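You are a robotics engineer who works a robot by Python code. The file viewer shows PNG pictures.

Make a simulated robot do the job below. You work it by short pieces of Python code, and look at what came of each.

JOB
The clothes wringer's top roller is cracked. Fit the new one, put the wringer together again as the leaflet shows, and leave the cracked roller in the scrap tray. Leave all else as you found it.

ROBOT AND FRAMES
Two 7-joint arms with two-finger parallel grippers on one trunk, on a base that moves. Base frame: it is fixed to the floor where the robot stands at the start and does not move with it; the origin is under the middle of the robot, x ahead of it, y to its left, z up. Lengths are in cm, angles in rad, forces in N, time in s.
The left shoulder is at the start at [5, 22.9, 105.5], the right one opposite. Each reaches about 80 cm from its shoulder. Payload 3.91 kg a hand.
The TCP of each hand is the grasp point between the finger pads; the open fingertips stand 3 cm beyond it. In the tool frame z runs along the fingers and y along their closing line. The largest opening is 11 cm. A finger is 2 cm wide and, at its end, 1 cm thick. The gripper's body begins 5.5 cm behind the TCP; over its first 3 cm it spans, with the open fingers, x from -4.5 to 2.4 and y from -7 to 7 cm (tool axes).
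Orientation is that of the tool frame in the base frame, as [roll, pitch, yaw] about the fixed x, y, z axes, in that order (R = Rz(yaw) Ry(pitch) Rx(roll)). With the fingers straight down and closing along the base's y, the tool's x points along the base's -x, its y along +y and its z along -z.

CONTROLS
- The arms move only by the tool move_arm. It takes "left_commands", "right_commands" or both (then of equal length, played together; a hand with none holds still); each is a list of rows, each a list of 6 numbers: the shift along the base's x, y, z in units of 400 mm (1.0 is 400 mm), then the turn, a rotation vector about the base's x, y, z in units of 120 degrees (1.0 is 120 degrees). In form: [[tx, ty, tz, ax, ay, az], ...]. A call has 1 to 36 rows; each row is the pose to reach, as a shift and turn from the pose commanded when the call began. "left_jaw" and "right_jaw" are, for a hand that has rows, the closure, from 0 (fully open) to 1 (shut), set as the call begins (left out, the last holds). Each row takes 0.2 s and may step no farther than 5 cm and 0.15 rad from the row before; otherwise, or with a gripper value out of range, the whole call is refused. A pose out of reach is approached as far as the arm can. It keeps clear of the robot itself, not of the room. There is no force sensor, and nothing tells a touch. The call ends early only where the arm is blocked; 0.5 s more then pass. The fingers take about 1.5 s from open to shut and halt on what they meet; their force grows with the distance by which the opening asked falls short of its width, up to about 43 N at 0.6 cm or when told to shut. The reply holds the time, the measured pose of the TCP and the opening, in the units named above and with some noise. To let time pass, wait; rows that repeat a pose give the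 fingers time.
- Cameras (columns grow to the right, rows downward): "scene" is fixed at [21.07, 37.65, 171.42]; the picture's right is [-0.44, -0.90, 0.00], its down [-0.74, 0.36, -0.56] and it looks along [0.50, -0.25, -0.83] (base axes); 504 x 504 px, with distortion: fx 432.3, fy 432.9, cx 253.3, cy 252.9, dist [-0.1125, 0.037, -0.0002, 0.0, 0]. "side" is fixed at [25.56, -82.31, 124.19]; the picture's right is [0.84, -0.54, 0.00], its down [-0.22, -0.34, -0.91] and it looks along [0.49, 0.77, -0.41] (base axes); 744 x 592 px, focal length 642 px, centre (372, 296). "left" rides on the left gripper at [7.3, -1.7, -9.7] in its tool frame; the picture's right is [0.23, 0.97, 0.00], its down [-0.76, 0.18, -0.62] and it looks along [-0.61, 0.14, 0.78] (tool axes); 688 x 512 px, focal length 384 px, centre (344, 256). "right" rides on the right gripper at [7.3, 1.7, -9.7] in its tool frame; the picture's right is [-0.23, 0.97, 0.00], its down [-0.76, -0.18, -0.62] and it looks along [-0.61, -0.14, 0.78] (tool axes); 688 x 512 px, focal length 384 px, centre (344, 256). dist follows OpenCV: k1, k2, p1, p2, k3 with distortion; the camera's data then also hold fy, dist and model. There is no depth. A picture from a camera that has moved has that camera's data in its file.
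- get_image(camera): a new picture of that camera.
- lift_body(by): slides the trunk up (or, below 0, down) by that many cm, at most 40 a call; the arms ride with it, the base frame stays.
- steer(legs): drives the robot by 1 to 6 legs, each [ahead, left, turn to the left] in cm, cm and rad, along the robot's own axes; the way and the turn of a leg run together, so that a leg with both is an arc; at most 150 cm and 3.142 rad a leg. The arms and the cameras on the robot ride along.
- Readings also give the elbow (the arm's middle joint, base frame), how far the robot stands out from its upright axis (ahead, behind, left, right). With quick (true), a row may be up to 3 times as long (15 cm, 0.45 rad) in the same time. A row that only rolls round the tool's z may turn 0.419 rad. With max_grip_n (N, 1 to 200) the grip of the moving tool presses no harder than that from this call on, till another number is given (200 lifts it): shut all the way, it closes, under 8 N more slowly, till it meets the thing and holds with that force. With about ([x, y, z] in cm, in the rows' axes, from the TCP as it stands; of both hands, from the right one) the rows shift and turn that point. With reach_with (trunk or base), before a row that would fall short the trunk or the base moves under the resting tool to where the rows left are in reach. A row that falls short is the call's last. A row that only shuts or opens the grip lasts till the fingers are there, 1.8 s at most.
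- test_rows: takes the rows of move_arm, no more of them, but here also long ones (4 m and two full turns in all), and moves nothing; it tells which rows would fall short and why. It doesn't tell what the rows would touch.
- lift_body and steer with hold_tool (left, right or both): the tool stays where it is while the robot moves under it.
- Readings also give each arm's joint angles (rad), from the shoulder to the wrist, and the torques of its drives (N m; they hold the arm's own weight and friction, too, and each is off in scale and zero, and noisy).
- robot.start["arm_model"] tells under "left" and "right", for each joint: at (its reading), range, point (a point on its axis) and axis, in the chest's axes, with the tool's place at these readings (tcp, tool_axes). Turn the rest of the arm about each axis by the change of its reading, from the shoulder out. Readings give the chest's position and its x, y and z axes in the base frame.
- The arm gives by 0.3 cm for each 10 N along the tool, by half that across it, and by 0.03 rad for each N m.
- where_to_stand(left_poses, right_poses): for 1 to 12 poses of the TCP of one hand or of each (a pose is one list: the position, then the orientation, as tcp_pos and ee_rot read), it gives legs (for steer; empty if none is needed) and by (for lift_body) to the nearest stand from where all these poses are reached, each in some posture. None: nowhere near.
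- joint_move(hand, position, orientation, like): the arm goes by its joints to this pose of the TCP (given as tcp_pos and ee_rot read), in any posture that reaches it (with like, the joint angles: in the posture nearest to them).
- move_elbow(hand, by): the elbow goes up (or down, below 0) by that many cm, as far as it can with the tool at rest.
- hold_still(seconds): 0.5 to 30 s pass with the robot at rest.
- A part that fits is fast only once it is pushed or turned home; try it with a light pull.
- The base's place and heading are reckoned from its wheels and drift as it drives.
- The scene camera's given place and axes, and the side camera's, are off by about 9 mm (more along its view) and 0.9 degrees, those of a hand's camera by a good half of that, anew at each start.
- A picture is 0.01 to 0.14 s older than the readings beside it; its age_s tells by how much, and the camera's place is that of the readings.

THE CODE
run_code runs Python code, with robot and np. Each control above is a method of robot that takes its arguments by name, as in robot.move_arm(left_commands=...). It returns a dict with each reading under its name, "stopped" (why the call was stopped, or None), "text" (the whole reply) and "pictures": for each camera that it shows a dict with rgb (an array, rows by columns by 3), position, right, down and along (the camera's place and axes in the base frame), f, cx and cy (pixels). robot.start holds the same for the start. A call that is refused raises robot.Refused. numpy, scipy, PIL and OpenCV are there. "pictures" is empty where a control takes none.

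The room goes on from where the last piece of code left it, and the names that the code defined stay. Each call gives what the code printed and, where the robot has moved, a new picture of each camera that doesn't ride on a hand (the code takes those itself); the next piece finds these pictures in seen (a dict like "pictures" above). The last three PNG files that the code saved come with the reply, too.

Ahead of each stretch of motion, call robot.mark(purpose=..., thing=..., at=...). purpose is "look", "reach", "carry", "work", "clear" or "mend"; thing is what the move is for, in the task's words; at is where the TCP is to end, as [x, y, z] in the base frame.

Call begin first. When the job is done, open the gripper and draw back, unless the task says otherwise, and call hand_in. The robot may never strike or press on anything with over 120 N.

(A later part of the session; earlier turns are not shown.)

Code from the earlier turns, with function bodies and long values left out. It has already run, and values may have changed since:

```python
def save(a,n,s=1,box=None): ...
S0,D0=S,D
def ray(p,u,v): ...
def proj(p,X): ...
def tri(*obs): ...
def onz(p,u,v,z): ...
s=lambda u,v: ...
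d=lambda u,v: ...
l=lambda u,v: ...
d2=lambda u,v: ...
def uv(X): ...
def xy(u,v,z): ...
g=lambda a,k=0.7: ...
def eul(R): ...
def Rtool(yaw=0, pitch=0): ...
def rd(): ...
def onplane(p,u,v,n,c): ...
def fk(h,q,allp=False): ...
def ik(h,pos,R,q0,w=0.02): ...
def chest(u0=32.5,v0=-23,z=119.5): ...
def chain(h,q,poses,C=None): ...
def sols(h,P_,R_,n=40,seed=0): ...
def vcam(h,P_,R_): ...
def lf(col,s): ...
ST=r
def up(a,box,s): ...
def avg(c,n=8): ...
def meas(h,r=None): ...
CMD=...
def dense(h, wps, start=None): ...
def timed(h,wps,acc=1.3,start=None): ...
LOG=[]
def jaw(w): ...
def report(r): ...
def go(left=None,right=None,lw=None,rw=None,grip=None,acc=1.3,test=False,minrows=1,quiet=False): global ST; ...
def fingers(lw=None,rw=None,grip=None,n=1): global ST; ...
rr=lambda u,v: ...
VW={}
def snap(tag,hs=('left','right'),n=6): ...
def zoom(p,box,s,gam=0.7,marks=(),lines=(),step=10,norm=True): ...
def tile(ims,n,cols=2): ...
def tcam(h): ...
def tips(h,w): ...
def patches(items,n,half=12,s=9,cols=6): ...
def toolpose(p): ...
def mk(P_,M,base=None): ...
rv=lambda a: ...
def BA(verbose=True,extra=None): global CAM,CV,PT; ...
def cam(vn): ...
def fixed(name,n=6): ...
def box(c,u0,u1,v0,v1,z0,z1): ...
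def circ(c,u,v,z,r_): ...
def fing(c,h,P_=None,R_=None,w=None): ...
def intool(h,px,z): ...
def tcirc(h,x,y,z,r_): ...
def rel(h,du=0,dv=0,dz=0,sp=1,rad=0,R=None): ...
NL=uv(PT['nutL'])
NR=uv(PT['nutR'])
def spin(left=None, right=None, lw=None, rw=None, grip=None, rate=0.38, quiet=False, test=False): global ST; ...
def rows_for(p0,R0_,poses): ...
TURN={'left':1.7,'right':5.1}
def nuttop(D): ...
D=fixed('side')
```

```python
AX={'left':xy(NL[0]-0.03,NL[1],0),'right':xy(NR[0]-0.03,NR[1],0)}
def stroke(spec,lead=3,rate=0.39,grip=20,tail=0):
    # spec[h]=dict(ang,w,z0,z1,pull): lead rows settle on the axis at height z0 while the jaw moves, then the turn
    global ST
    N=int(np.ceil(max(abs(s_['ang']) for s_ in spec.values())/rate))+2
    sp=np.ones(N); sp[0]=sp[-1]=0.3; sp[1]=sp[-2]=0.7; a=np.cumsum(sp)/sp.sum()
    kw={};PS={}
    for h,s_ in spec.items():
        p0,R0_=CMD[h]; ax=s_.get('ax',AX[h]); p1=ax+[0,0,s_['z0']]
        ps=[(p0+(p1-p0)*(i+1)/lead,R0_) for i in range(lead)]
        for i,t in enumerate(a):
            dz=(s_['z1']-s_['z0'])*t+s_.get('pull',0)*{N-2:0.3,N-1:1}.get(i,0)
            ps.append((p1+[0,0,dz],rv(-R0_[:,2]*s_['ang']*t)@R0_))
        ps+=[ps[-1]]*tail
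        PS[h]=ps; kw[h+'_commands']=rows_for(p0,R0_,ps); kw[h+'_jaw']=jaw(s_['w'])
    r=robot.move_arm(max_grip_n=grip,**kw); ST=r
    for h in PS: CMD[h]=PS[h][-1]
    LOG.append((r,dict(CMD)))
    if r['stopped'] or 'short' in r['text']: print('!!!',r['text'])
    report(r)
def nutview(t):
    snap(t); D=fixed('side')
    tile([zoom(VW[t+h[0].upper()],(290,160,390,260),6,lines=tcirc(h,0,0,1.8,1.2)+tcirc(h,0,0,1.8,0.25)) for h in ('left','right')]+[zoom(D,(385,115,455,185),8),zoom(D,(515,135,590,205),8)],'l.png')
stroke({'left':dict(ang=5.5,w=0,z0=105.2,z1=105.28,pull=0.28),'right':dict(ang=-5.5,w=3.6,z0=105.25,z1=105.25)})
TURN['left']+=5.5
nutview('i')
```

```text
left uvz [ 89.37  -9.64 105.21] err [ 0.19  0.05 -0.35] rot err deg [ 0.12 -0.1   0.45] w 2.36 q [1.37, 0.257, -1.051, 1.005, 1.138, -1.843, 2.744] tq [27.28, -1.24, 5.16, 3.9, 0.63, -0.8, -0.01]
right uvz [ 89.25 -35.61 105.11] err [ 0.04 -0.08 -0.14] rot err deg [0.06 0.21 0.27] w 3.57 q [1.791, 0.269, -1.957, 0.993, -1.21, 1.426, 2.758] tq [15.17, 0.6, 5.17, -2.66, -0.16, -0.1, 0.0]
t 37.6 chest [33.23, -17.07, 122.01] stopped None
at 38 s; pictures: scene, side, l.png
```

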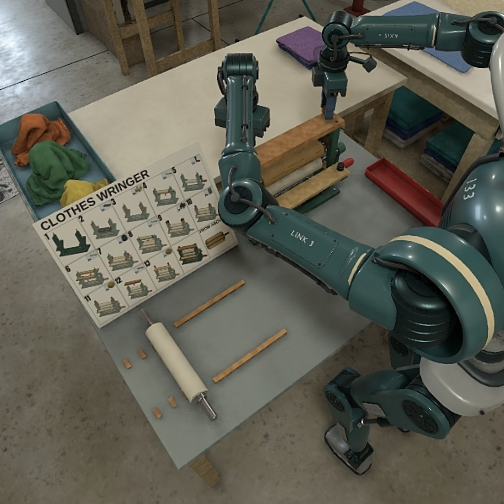

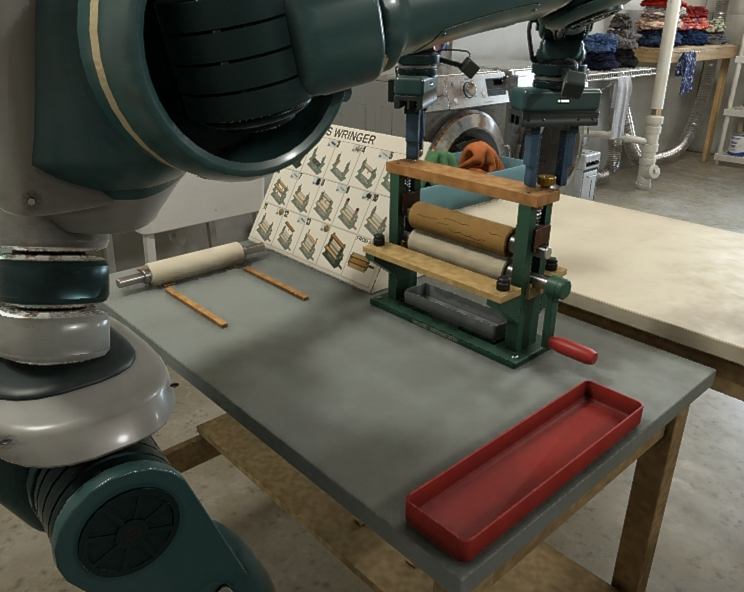

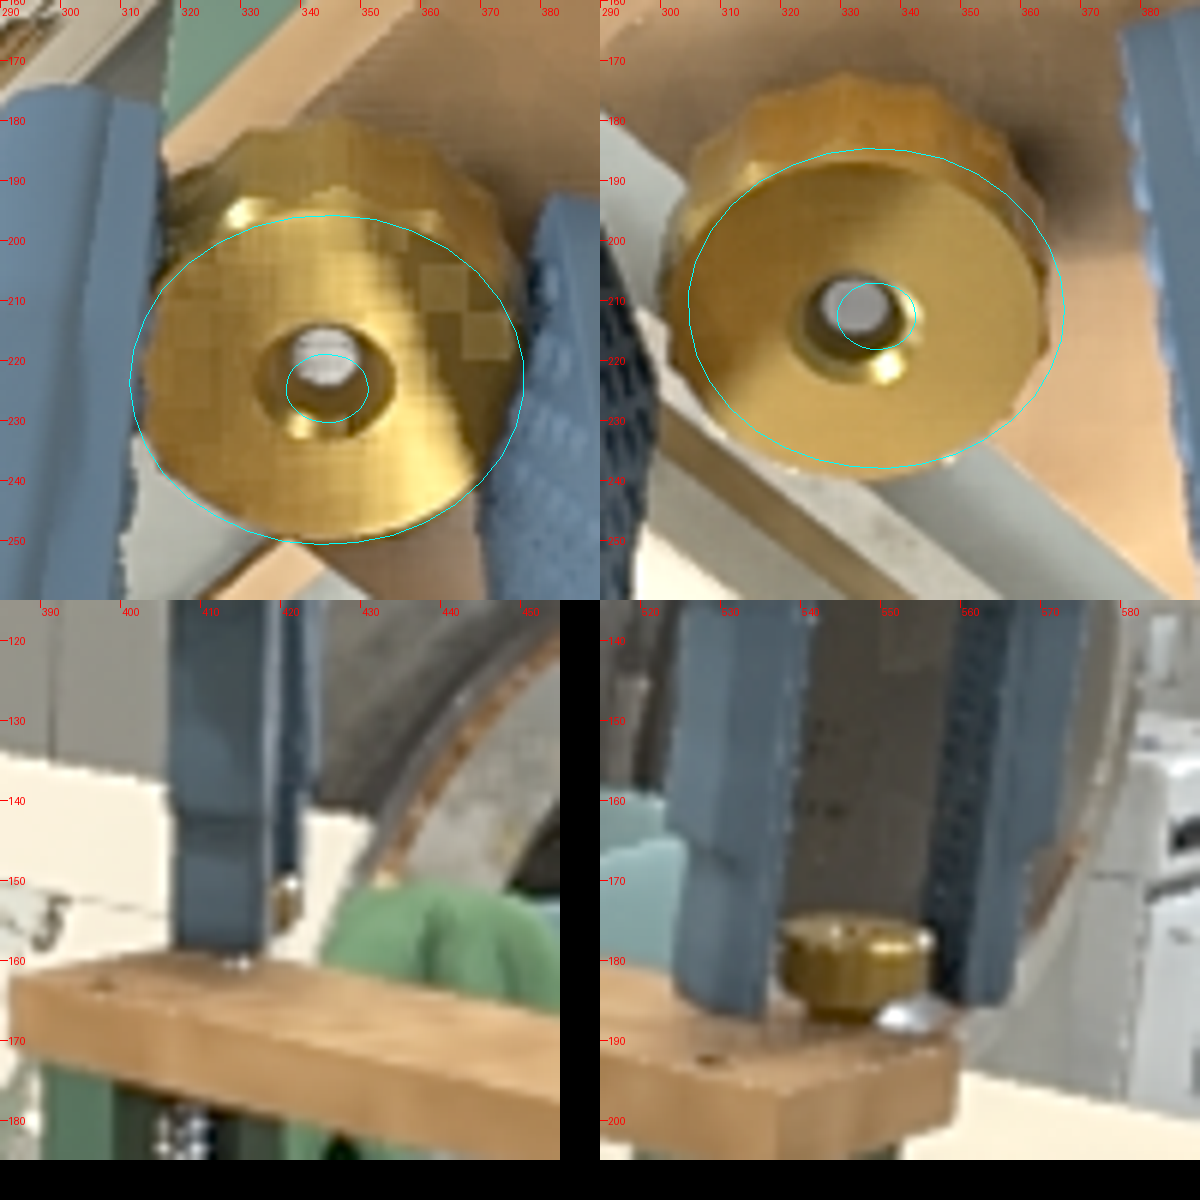

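```python
AX['left']=xy(NL[0]+0.03,NL[1]+0.02,0); AX['right']=xy(NR[0]+0.06,NR[1]-0.02,0)
stroke({'left':dict(ang=-5.5,w=3.6,z0=105.3,z1=105.3),'right':dict(ang=5.5,w=0,z0=105.25,z1=105.33,pull=0.25)})
TURN['right']+=5.5
nutview('j')
```

```text
left uvz [ 89.38  -9.66 105.17] err [ 0.15  0.02 -0.13] rot err deg [-0.09  0.02 -0.14] w 3.57 q [1.503, 0.307, -1.356, 0.998, 1.412, -1.696, -2.728] tq [23.84, -0.51, 4.7, 0.59, -0.07, 0.11, 0.07]
right uvz [ 89.25 -35.6  105.29] err [-0.04 -0.05 -0.29] rot err deg [0.02 0.06 0.1 ] w 2.31 q [1.651, 0.298, -1.663, 0.99, -1.468, 1.555, -2.709] tq [16.94, -0.25, 6.69, -0.76, 0.26, 0.13, 0.07]
t 42.9 chest [33.29, -17.27, 122.35] stopped None
at 43 s; pictures: scene, side, l.png
```

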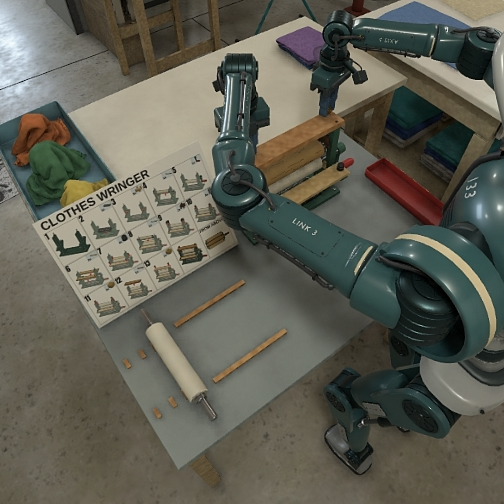

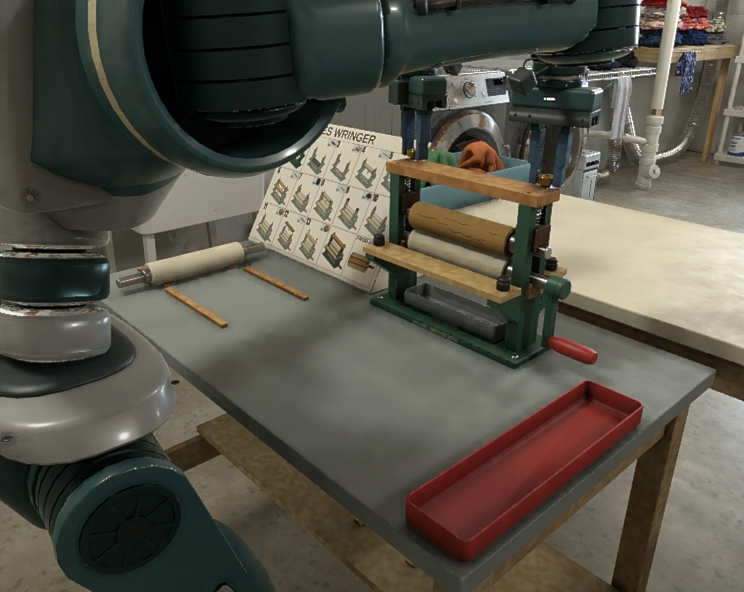

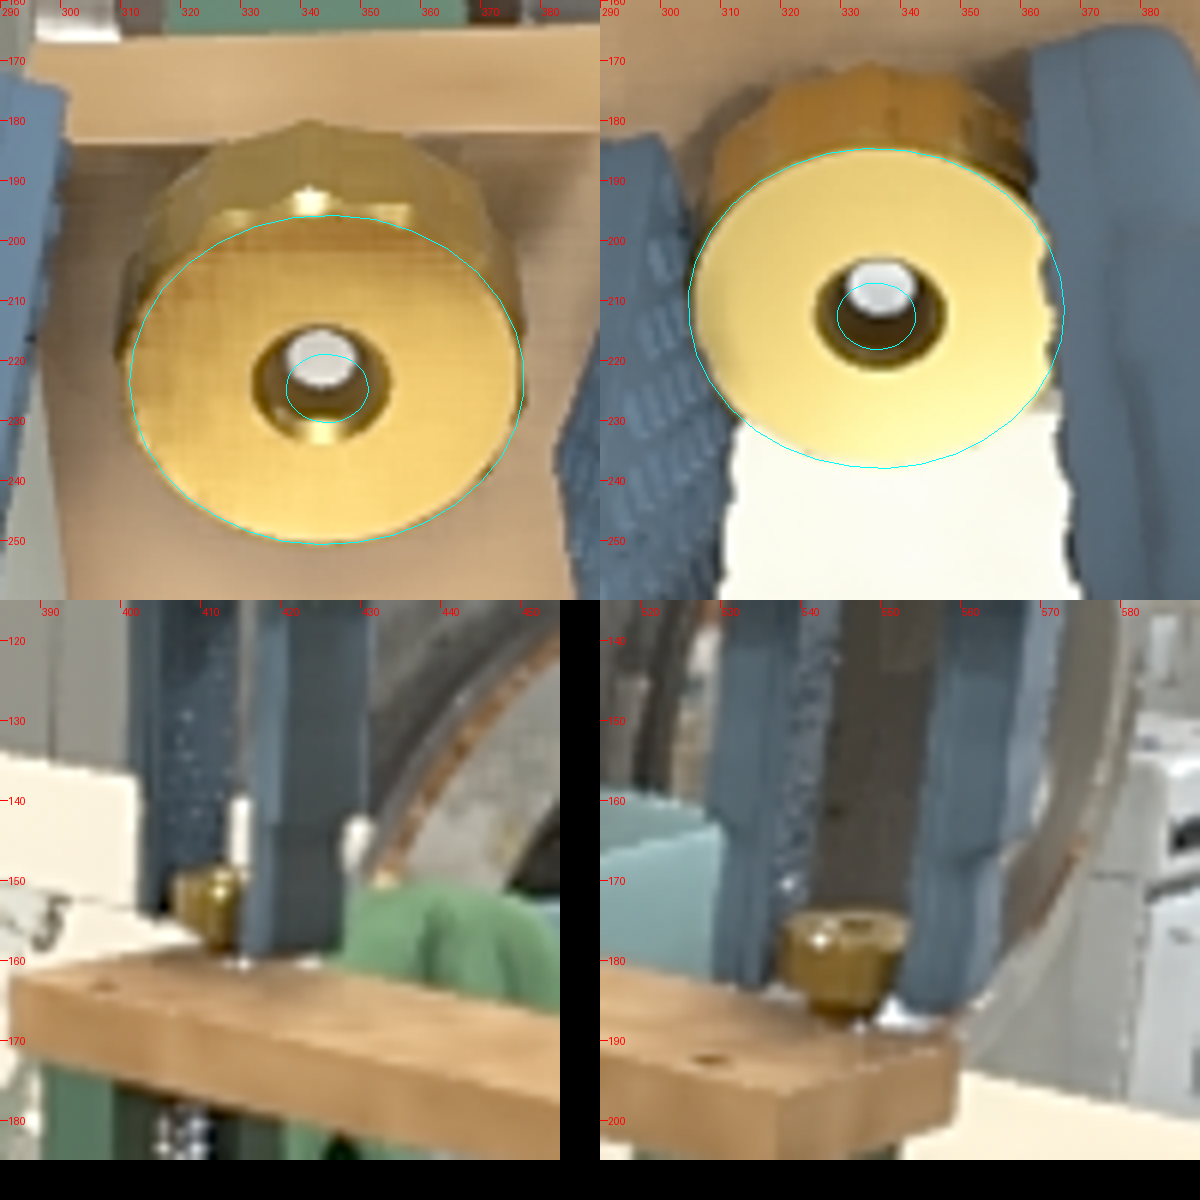

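```python
stroke({'left':dict(ang=5.5,w=0,z0=105.3,z1=105.38,pull=0.28),'right':dict(ang=-5.5,w=3.6,z0=105.35,z1=105.35)})
TURN['left']+=5.5
nutview('k')
```

```text
left uvz [ 89.32  -9.69 105.12] err [ 0.09 -0.01 -0.54] rot err deg [-0.14  0.02  0.05] w 2.35 q [1.34, 0.246, -0.998, 1.002, 1.091, -1.859, 2.723] tq [28.59, -0.13, 5.37, 3.41, -0.1, -0.75, 0.05]
right uvz [ 89.26 -35.59 105.22] err [-0.03 -0.04 -0.13] rot err deg [ 0.1   0.05 -0.08] w 3.62 q [1.731, 0.284, -1.847, 0.99, -1.314, 1.466, 2.777] tq [14.58, -0.09, 5.56, -2.42, -0.21, -0.02, -0.02]
t 48.3 chest [33.31, -17.18, 122.49] stopped None
at 48 s; pictures: scene, side, l.png
```

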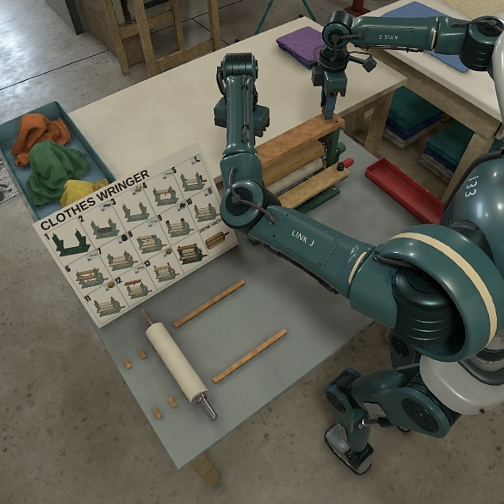

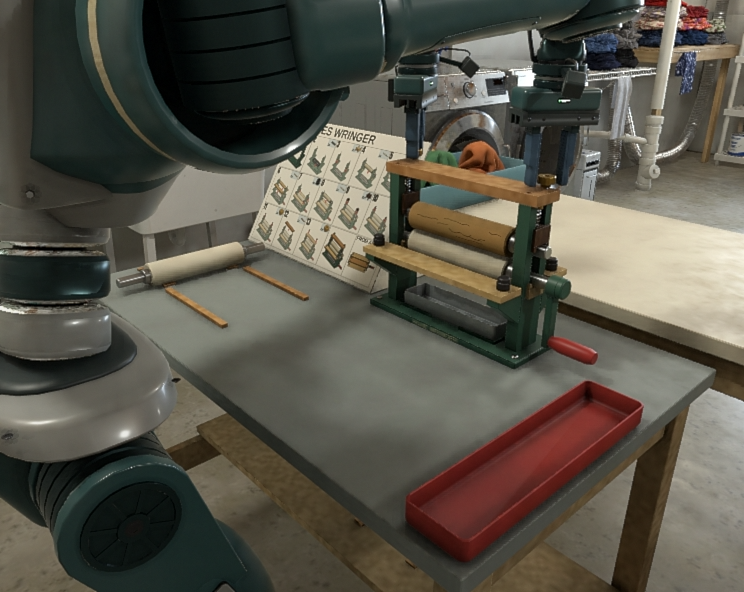

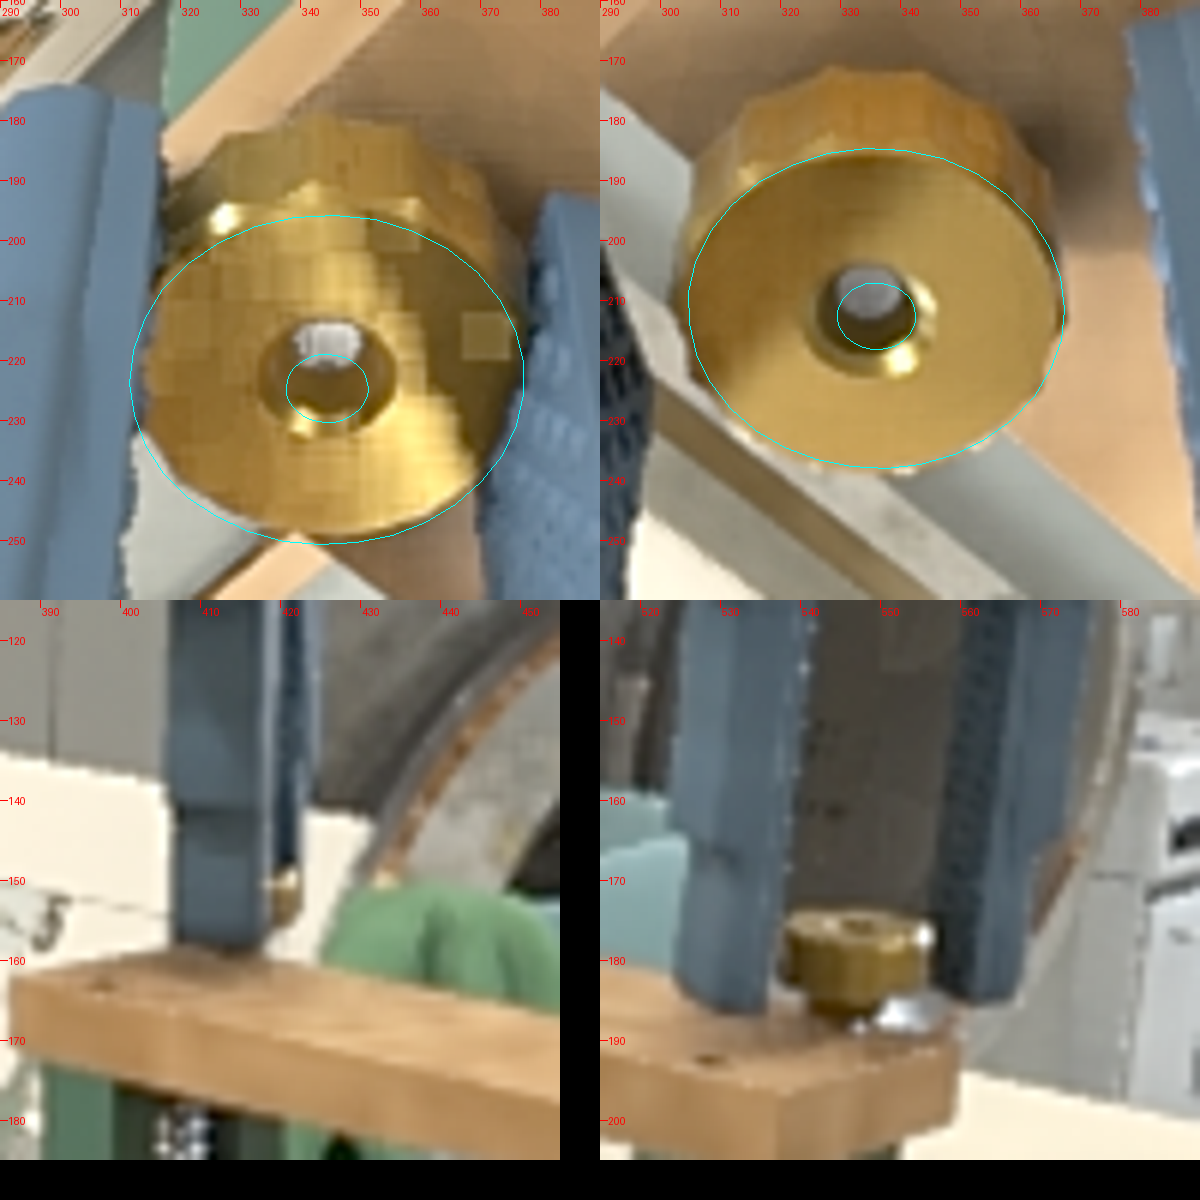

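```python
stroke({'left':dict(ang=-5.5,w=3.6,z0=105.38,z1=105.38),'right':dict(ang=5.5,w=0,z0=105.35,z1=105.42,pull=0.25)})
TURN['right']+=5.5
nutview('l')
```

```text
left uvz [ 89.18  -9.77 105.36] err [-0.05 -0.1  -0.02] rot err deg [ 0.11  0.27 -0.02] w 3.63 q [1.48, 0.3, -1.302, 0.997, 1.367, -1.73, -2.728] tq [23.15, 0.16, 4.58, 0.96, -0.03, 0.08, 0.04]
right uvz [ 89.29 -35.69 105.27] err [-0.01 -0.14 -0.4 ] rot err deg [ 0.12 -0.09 -0.07] w 2.33 q [1.641, 0.302, -1.641, 0.993, -1.489, 1.566, -2.704] tq [17.03, -0.68, 6.99, -0.82, 0.47, 0.15, -0.08]
t 53.6 chest [33.21, -17.29, 122.24] stopped None
at 54 s; pictures: scene, side, l.png
```

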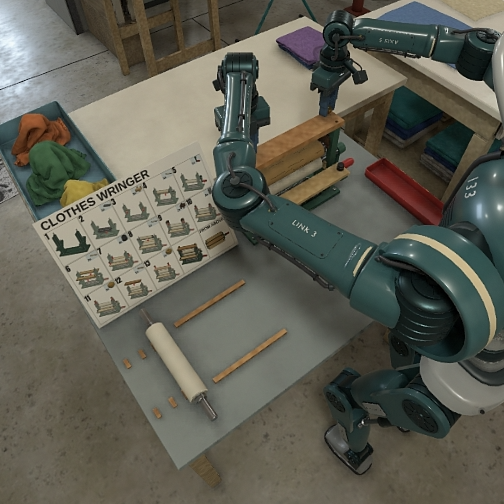

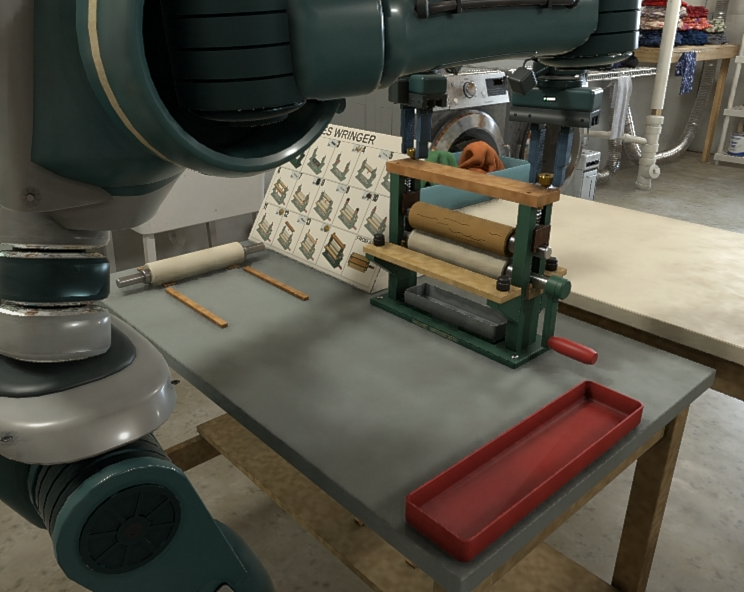

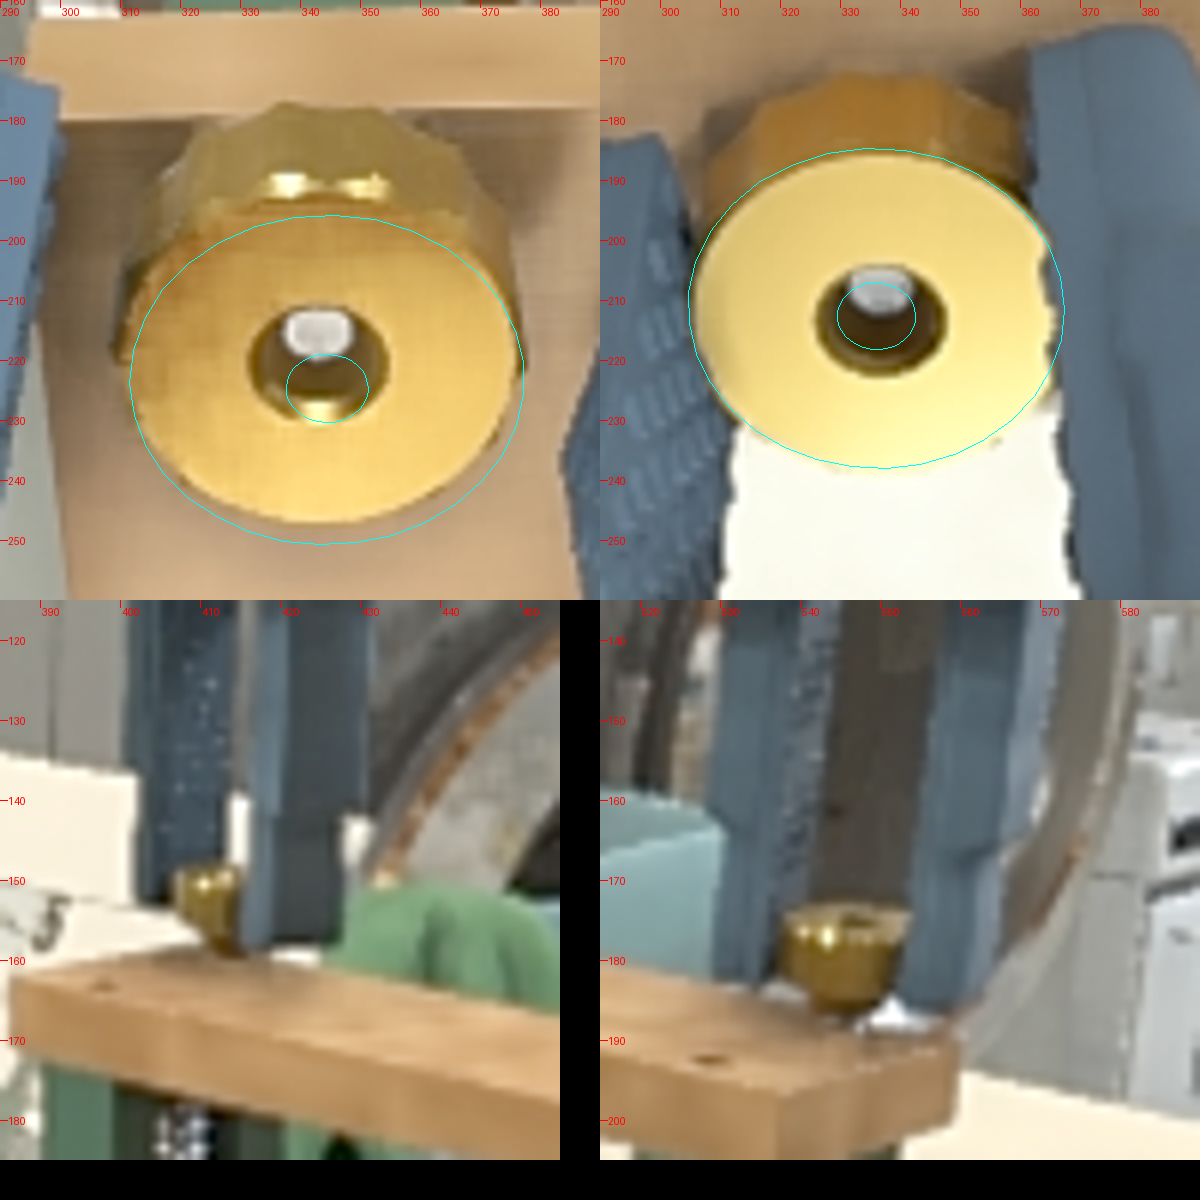

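```python
ZN=lambda h:105.17+TURN[h]/(2*np.pi)*0.1
def unscrew(h,other=True):
    o='left' if h=='right' else 'right'
    sp={h:dict(ang=5.5,w=0,z0=ZN(h),z1=ZN(h)+0.09,pull=0.28)}
    if other: sp[o]=dict(ang=-5.5,w=3.6,z0=ZN(o),z1=ZN(o))
    stroke(sp); TURN[h]+=5.5
    ex=ST[h+'_joint torques'][0]-{'left':23.3,'right':14.6}[h]; ez=meas(h)[0][2]-CMD[h][0][2]
    print('>>',h,'turns %.2f'%(TURN[h]/2/np.pi),'extra torque %.1f'%ex,'z err %.2f'%ez)
    return ex>1.7 and ez<-0.12
if unscrew('left'): unscrew('right')
nutview('m')
```

```text
left uvz [ 89.32  -9.69 105.44] err [ 0.09 -0.01 -0.3 ] rot err deg [ 0.3  -0.06  0.28] w 2.33 q [1.367, 0.253, -1.035, 1.002, 1.124, -1.854, 2.735] tq [26.56, -0.15, 5.01, 3.04, 0.19, -0.92, 0.02]
right uvz [ 89.28 -35.69 105.24] err [-0.02 -0.14 -0.19] rot err deg [-0.04  0.05 -0.02] w 3.64 q [1.747, 0.281, -1.864, 0.988, -1.295, 1.464, 2.773] tq [14.66, -0.07, 5.54, -2.73, -0.17, -0.04, -0.02]
t 59.1 chest [33.25, -17.23, 122.19] stopped None
>> left turns 2.90 extra torque 3.3 z err -0.30
left uvz [ 89.31  -9.65 105.37] err [ 0.08  0.02 -0.09] rot err deg [0.28 0.04 0.32] w 3.63 q [1.499, 0.305, -1.335, 1.004, 1.393, -1.717, -2.716] tq [24.47, 0.23, 4.74, 1.06, -0.02, -0.02, 0.04]
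right uvz [ 89.35 -35.67 105.35] err [ 0.05 -0.12 -0.45] rot err deg [0.02 0.06 0.05] w 2.34 q [1.655, 0.3, -1.662, 0.991, -1.466, 1.559, -2.707] tq [20.33, -0.82, 8.38, -1.03, 0.19, -0.17, 0.08]
t 64.7 chest [33.25, -17.26, 122.2] stopped None
>> right turns 3.44 extra torque 5.7 z err -0.45
at 65 s; pictures: scene, side, l.png
```

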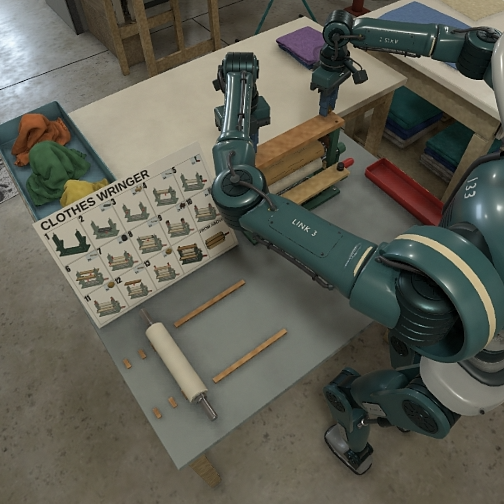

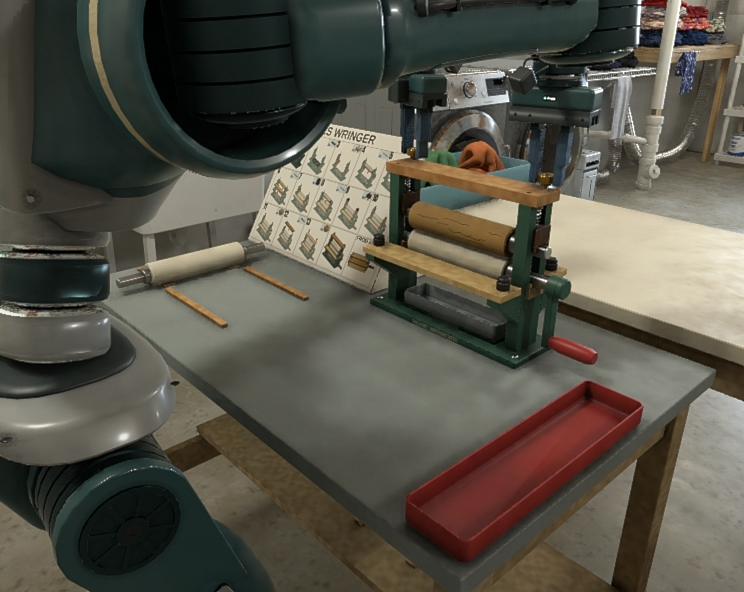

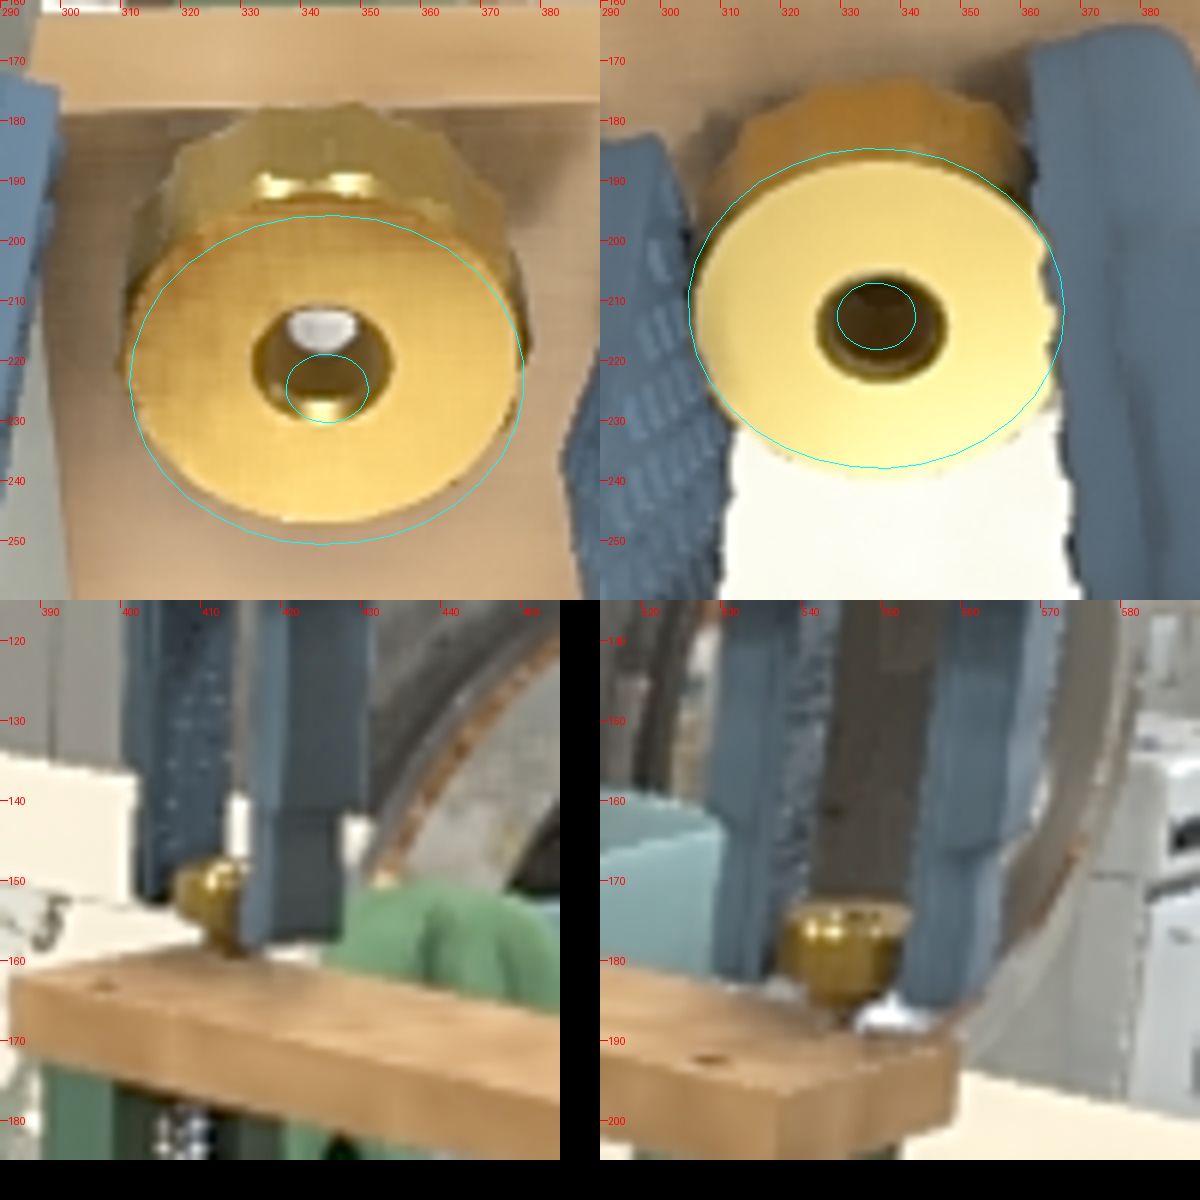

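```python
tile([zoom(VW[t+'R'],(320,198,354,230),12,gam=0.4) for t in 'hjlm']+[zoom(VW[t+'L'],(326,205,360,237),12,gam=0.4) for t in 'lm'],'l.png',3)
D=fixed('side',12); print(nuttop(D0)); print(nuttop(D))
tile([zoom(D0,(530,165,565,195),16),zoom(D,(530,165,565,195),16)],'d.png')
```

```text
[array([35., 34., 40., 54., 71., 80., 76.]), array([ 6.,  6.,  7., 12., 26., 46., 63., 69.])]
[array([ 9., 32., 56., 72., 75., 68., 58.]), array([ 9., 14., 27., 41., 52., 62., 70., 68.])]
at 65 s; pictures: l.png, d.png
```

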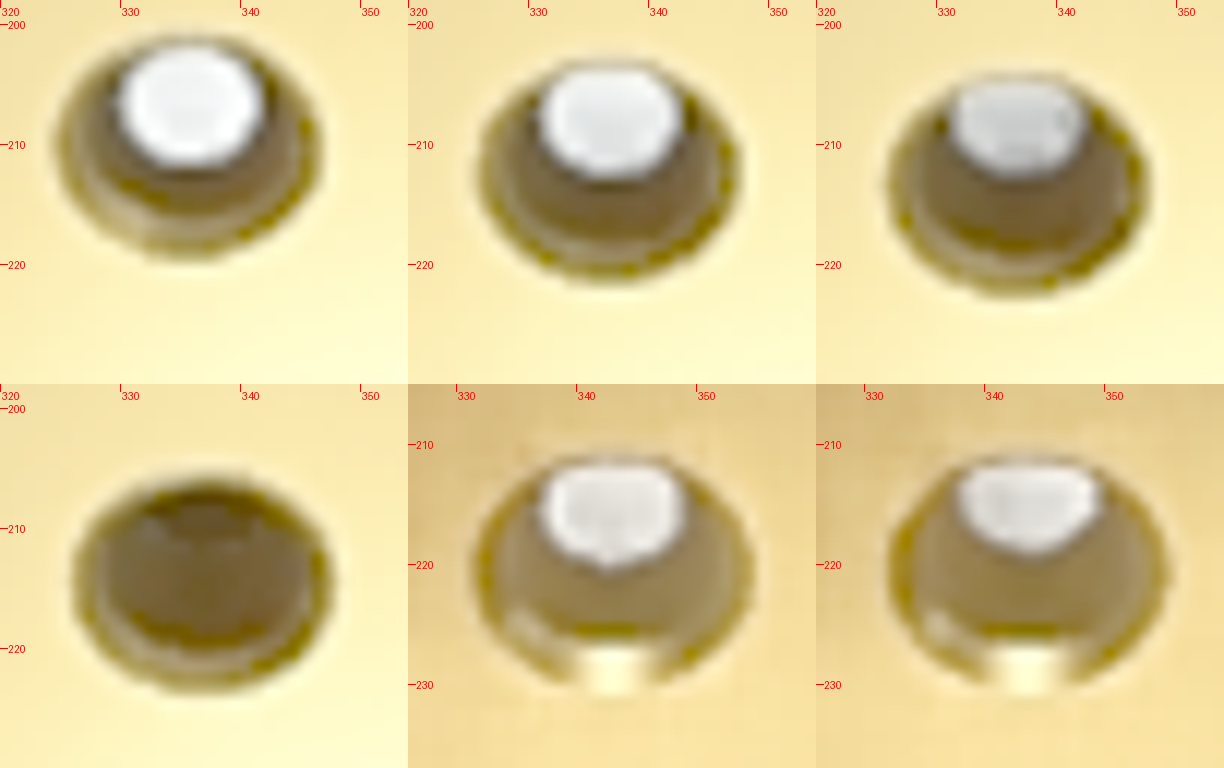

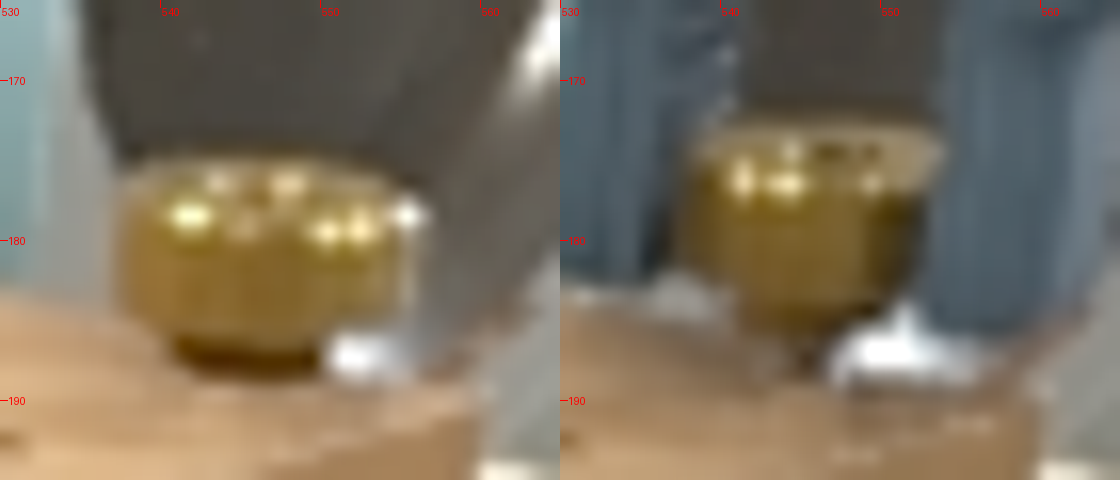

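```python
ZN=lambda h:105.17+TURN[h]/(2*np.pi)*0.08
AX['right']=xy(NR[0]+0.06,NR[1]-0.04,0)
for h in ('left','right','left','right'):
    if not unscrew(h): break
nutview('n')
```

```text
left uvz [ 89.1   -9.5  105.55] err [-0.14  0.17 -0.22] rot err deg [0.29 0.07 0.28] w 2.34 q [1.349, 0.25, -1.007, 1.007, 1.096, -1.866, 2.733] tq [26.87, -1.71, 4.8, 3.58, 0.5, -0.43, -0.01]
right uvz [ 89.25 -35.73 105.37] err [-0.05 -0.16 -0.08] rot err deg [-0.33 -0.11 -0.08] w 3.55 q [1.737, 0.286, -1.843, 0.997, -1.319, 1.475, 2.787] tq [15.25, 0.82, 5.57, -1.89, -0.17, -0.01, -0.03]
t 69.1 chest [33.33, -17.23, 122.5] stopped None
>> left turns 3.77 extra torque 3.6 z err -0.22
left uvz [ 89.2   -9.75 105.56] err [-0.03 -0.07  0.09] rot err deg [ 0.01  0.17 -0.02] w 3.63 q [1.529, 0.304, -1.375, 0.99, 1.436, -1.703, -2.723] tq [24.36, -0.54, 4.53, 0.26, -0.08, 0.11, 0.05]
right uvz [ 89.3  -35.73 105.74] err [ 0.   -0.16 -0.08] rot err deg [-0.15  0.44 -0.24] w 2.36 q [1.67, 0.286, -1.672, 0.967, -1.449, 1.573, -2.712] tq [15.72, -1.26, 6.43, -1.36, 0.03, -0.97, -0.02]
t 75.1 chest [33.24, -17.35, 121.71] stopped None
>> right turns 4.31 extra torque 1.1 z err -0.08
at 75 s; pictures: scene, side, l.png
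```

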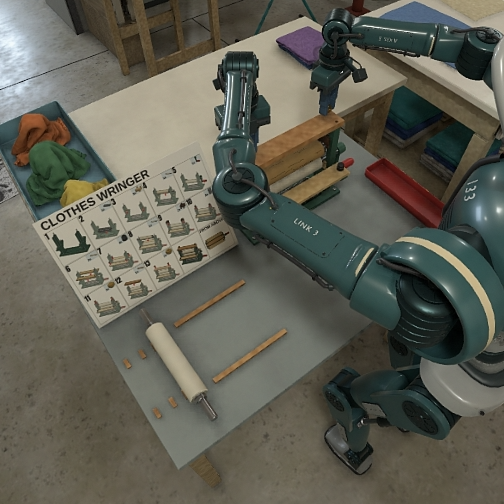

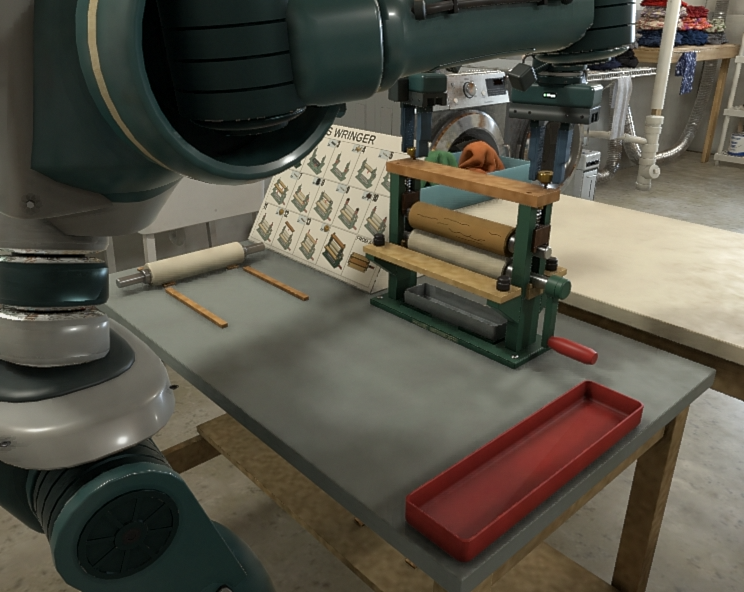

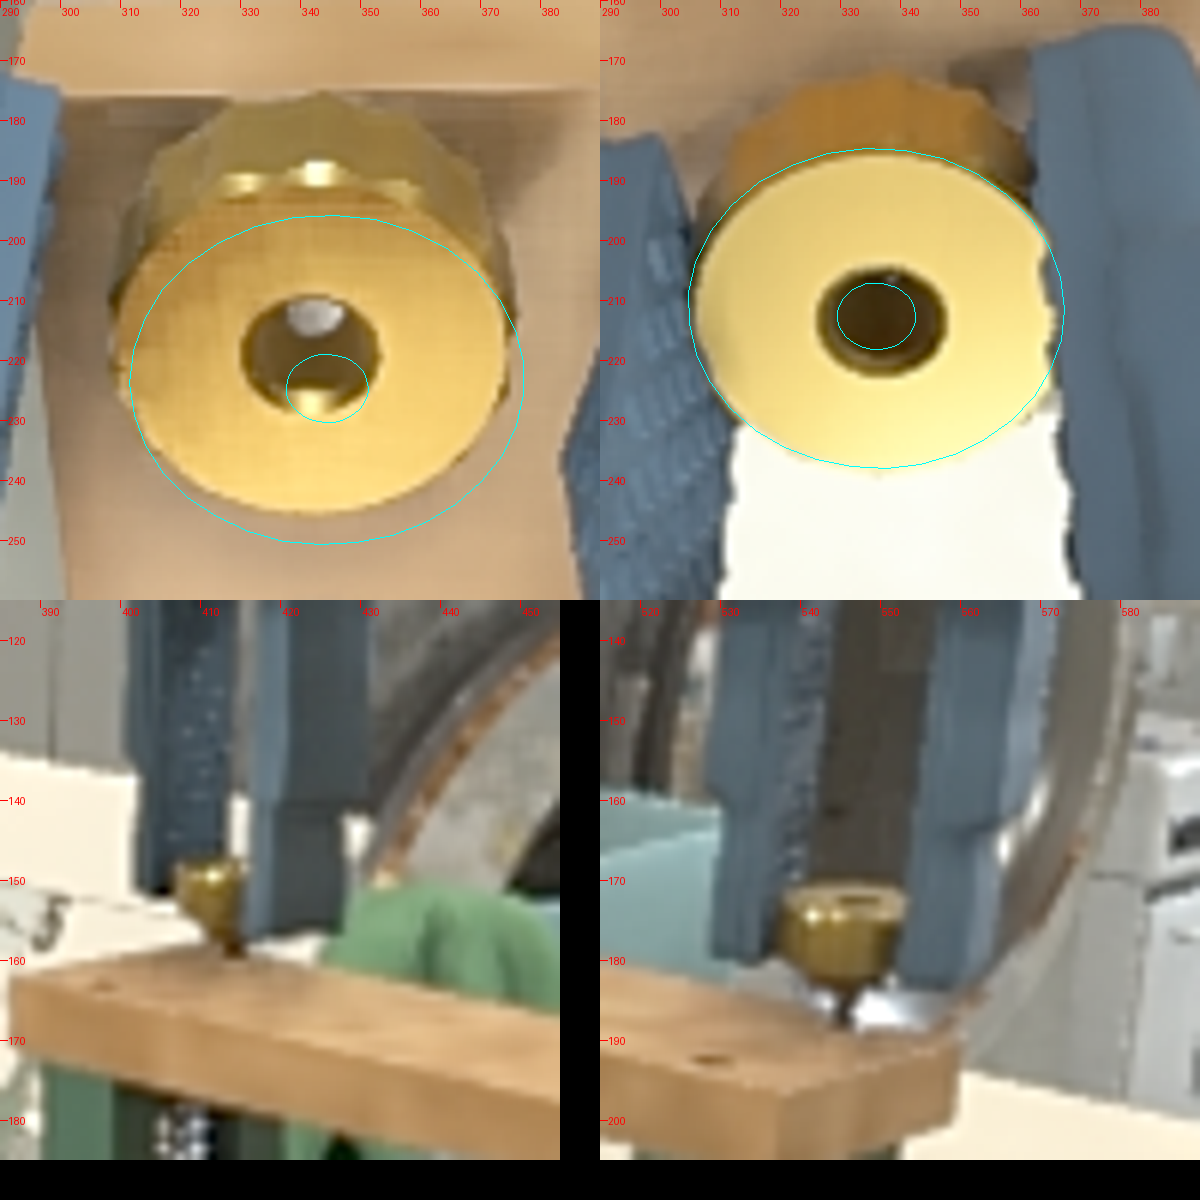

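```python
stroke({'left':dict(ang=3.4,w=0,z0=ZN('left'),z1=ZN('left')+0.04,pull=0.3)}); TURN['left']+=3.4
nutview('o')
items=[]
for nm,P_ in (('bFL',xy(82.0,-6.6,76.1)),('bFR',xy(82.0,-38.6,76.1)),('s1R',xy(74.2,1.8,76.7)),('s2R',xy(57.2,1.6,76.7)),('s1L',xy(74.2,22.2,76.7))):
    for vn in ('S','D','1L','2L','1R','0L'):
        px=proj(CV[vn],P_); H,W=VW[vn]['rgb'].shape[:2]
        if 5<px[0]<W-5 and 5<px[1]<H-5: items.append((vn,nm,px))
patches(items,'r.png',half=14,s=8,cols=6)
```

```text
left uvz [ 89.36  -9.55 105.81] err [ 0.13  0.12 -0.  ] rot err deg [ 0.03 -0.11  0.16] w 2.34 q [1.456, 0.286, -1.218, 0.993, 1.297, -1.775, 0.663] tq [25.19, -0.46, 4.66, 1.15, 0.18, -0.3, 0.05]
right uvz [ 89.3  -35.58 105.67] err [ 0.   -0.01 -0.15] rot err deg [-0.3   0.57 -0.18] w 2.36 q [1.667, 0.286, -1.674, 0.967, -1.45, 1.571, -2.712] tq [16.14, -1.42, 6.85, -1.59, -0.04, -1.36, 0.05]
t 79.0 chest [33.29, -17.19, 121.98] stopped None
at 79 s; pictures: scene, side, l.png, r.png
```

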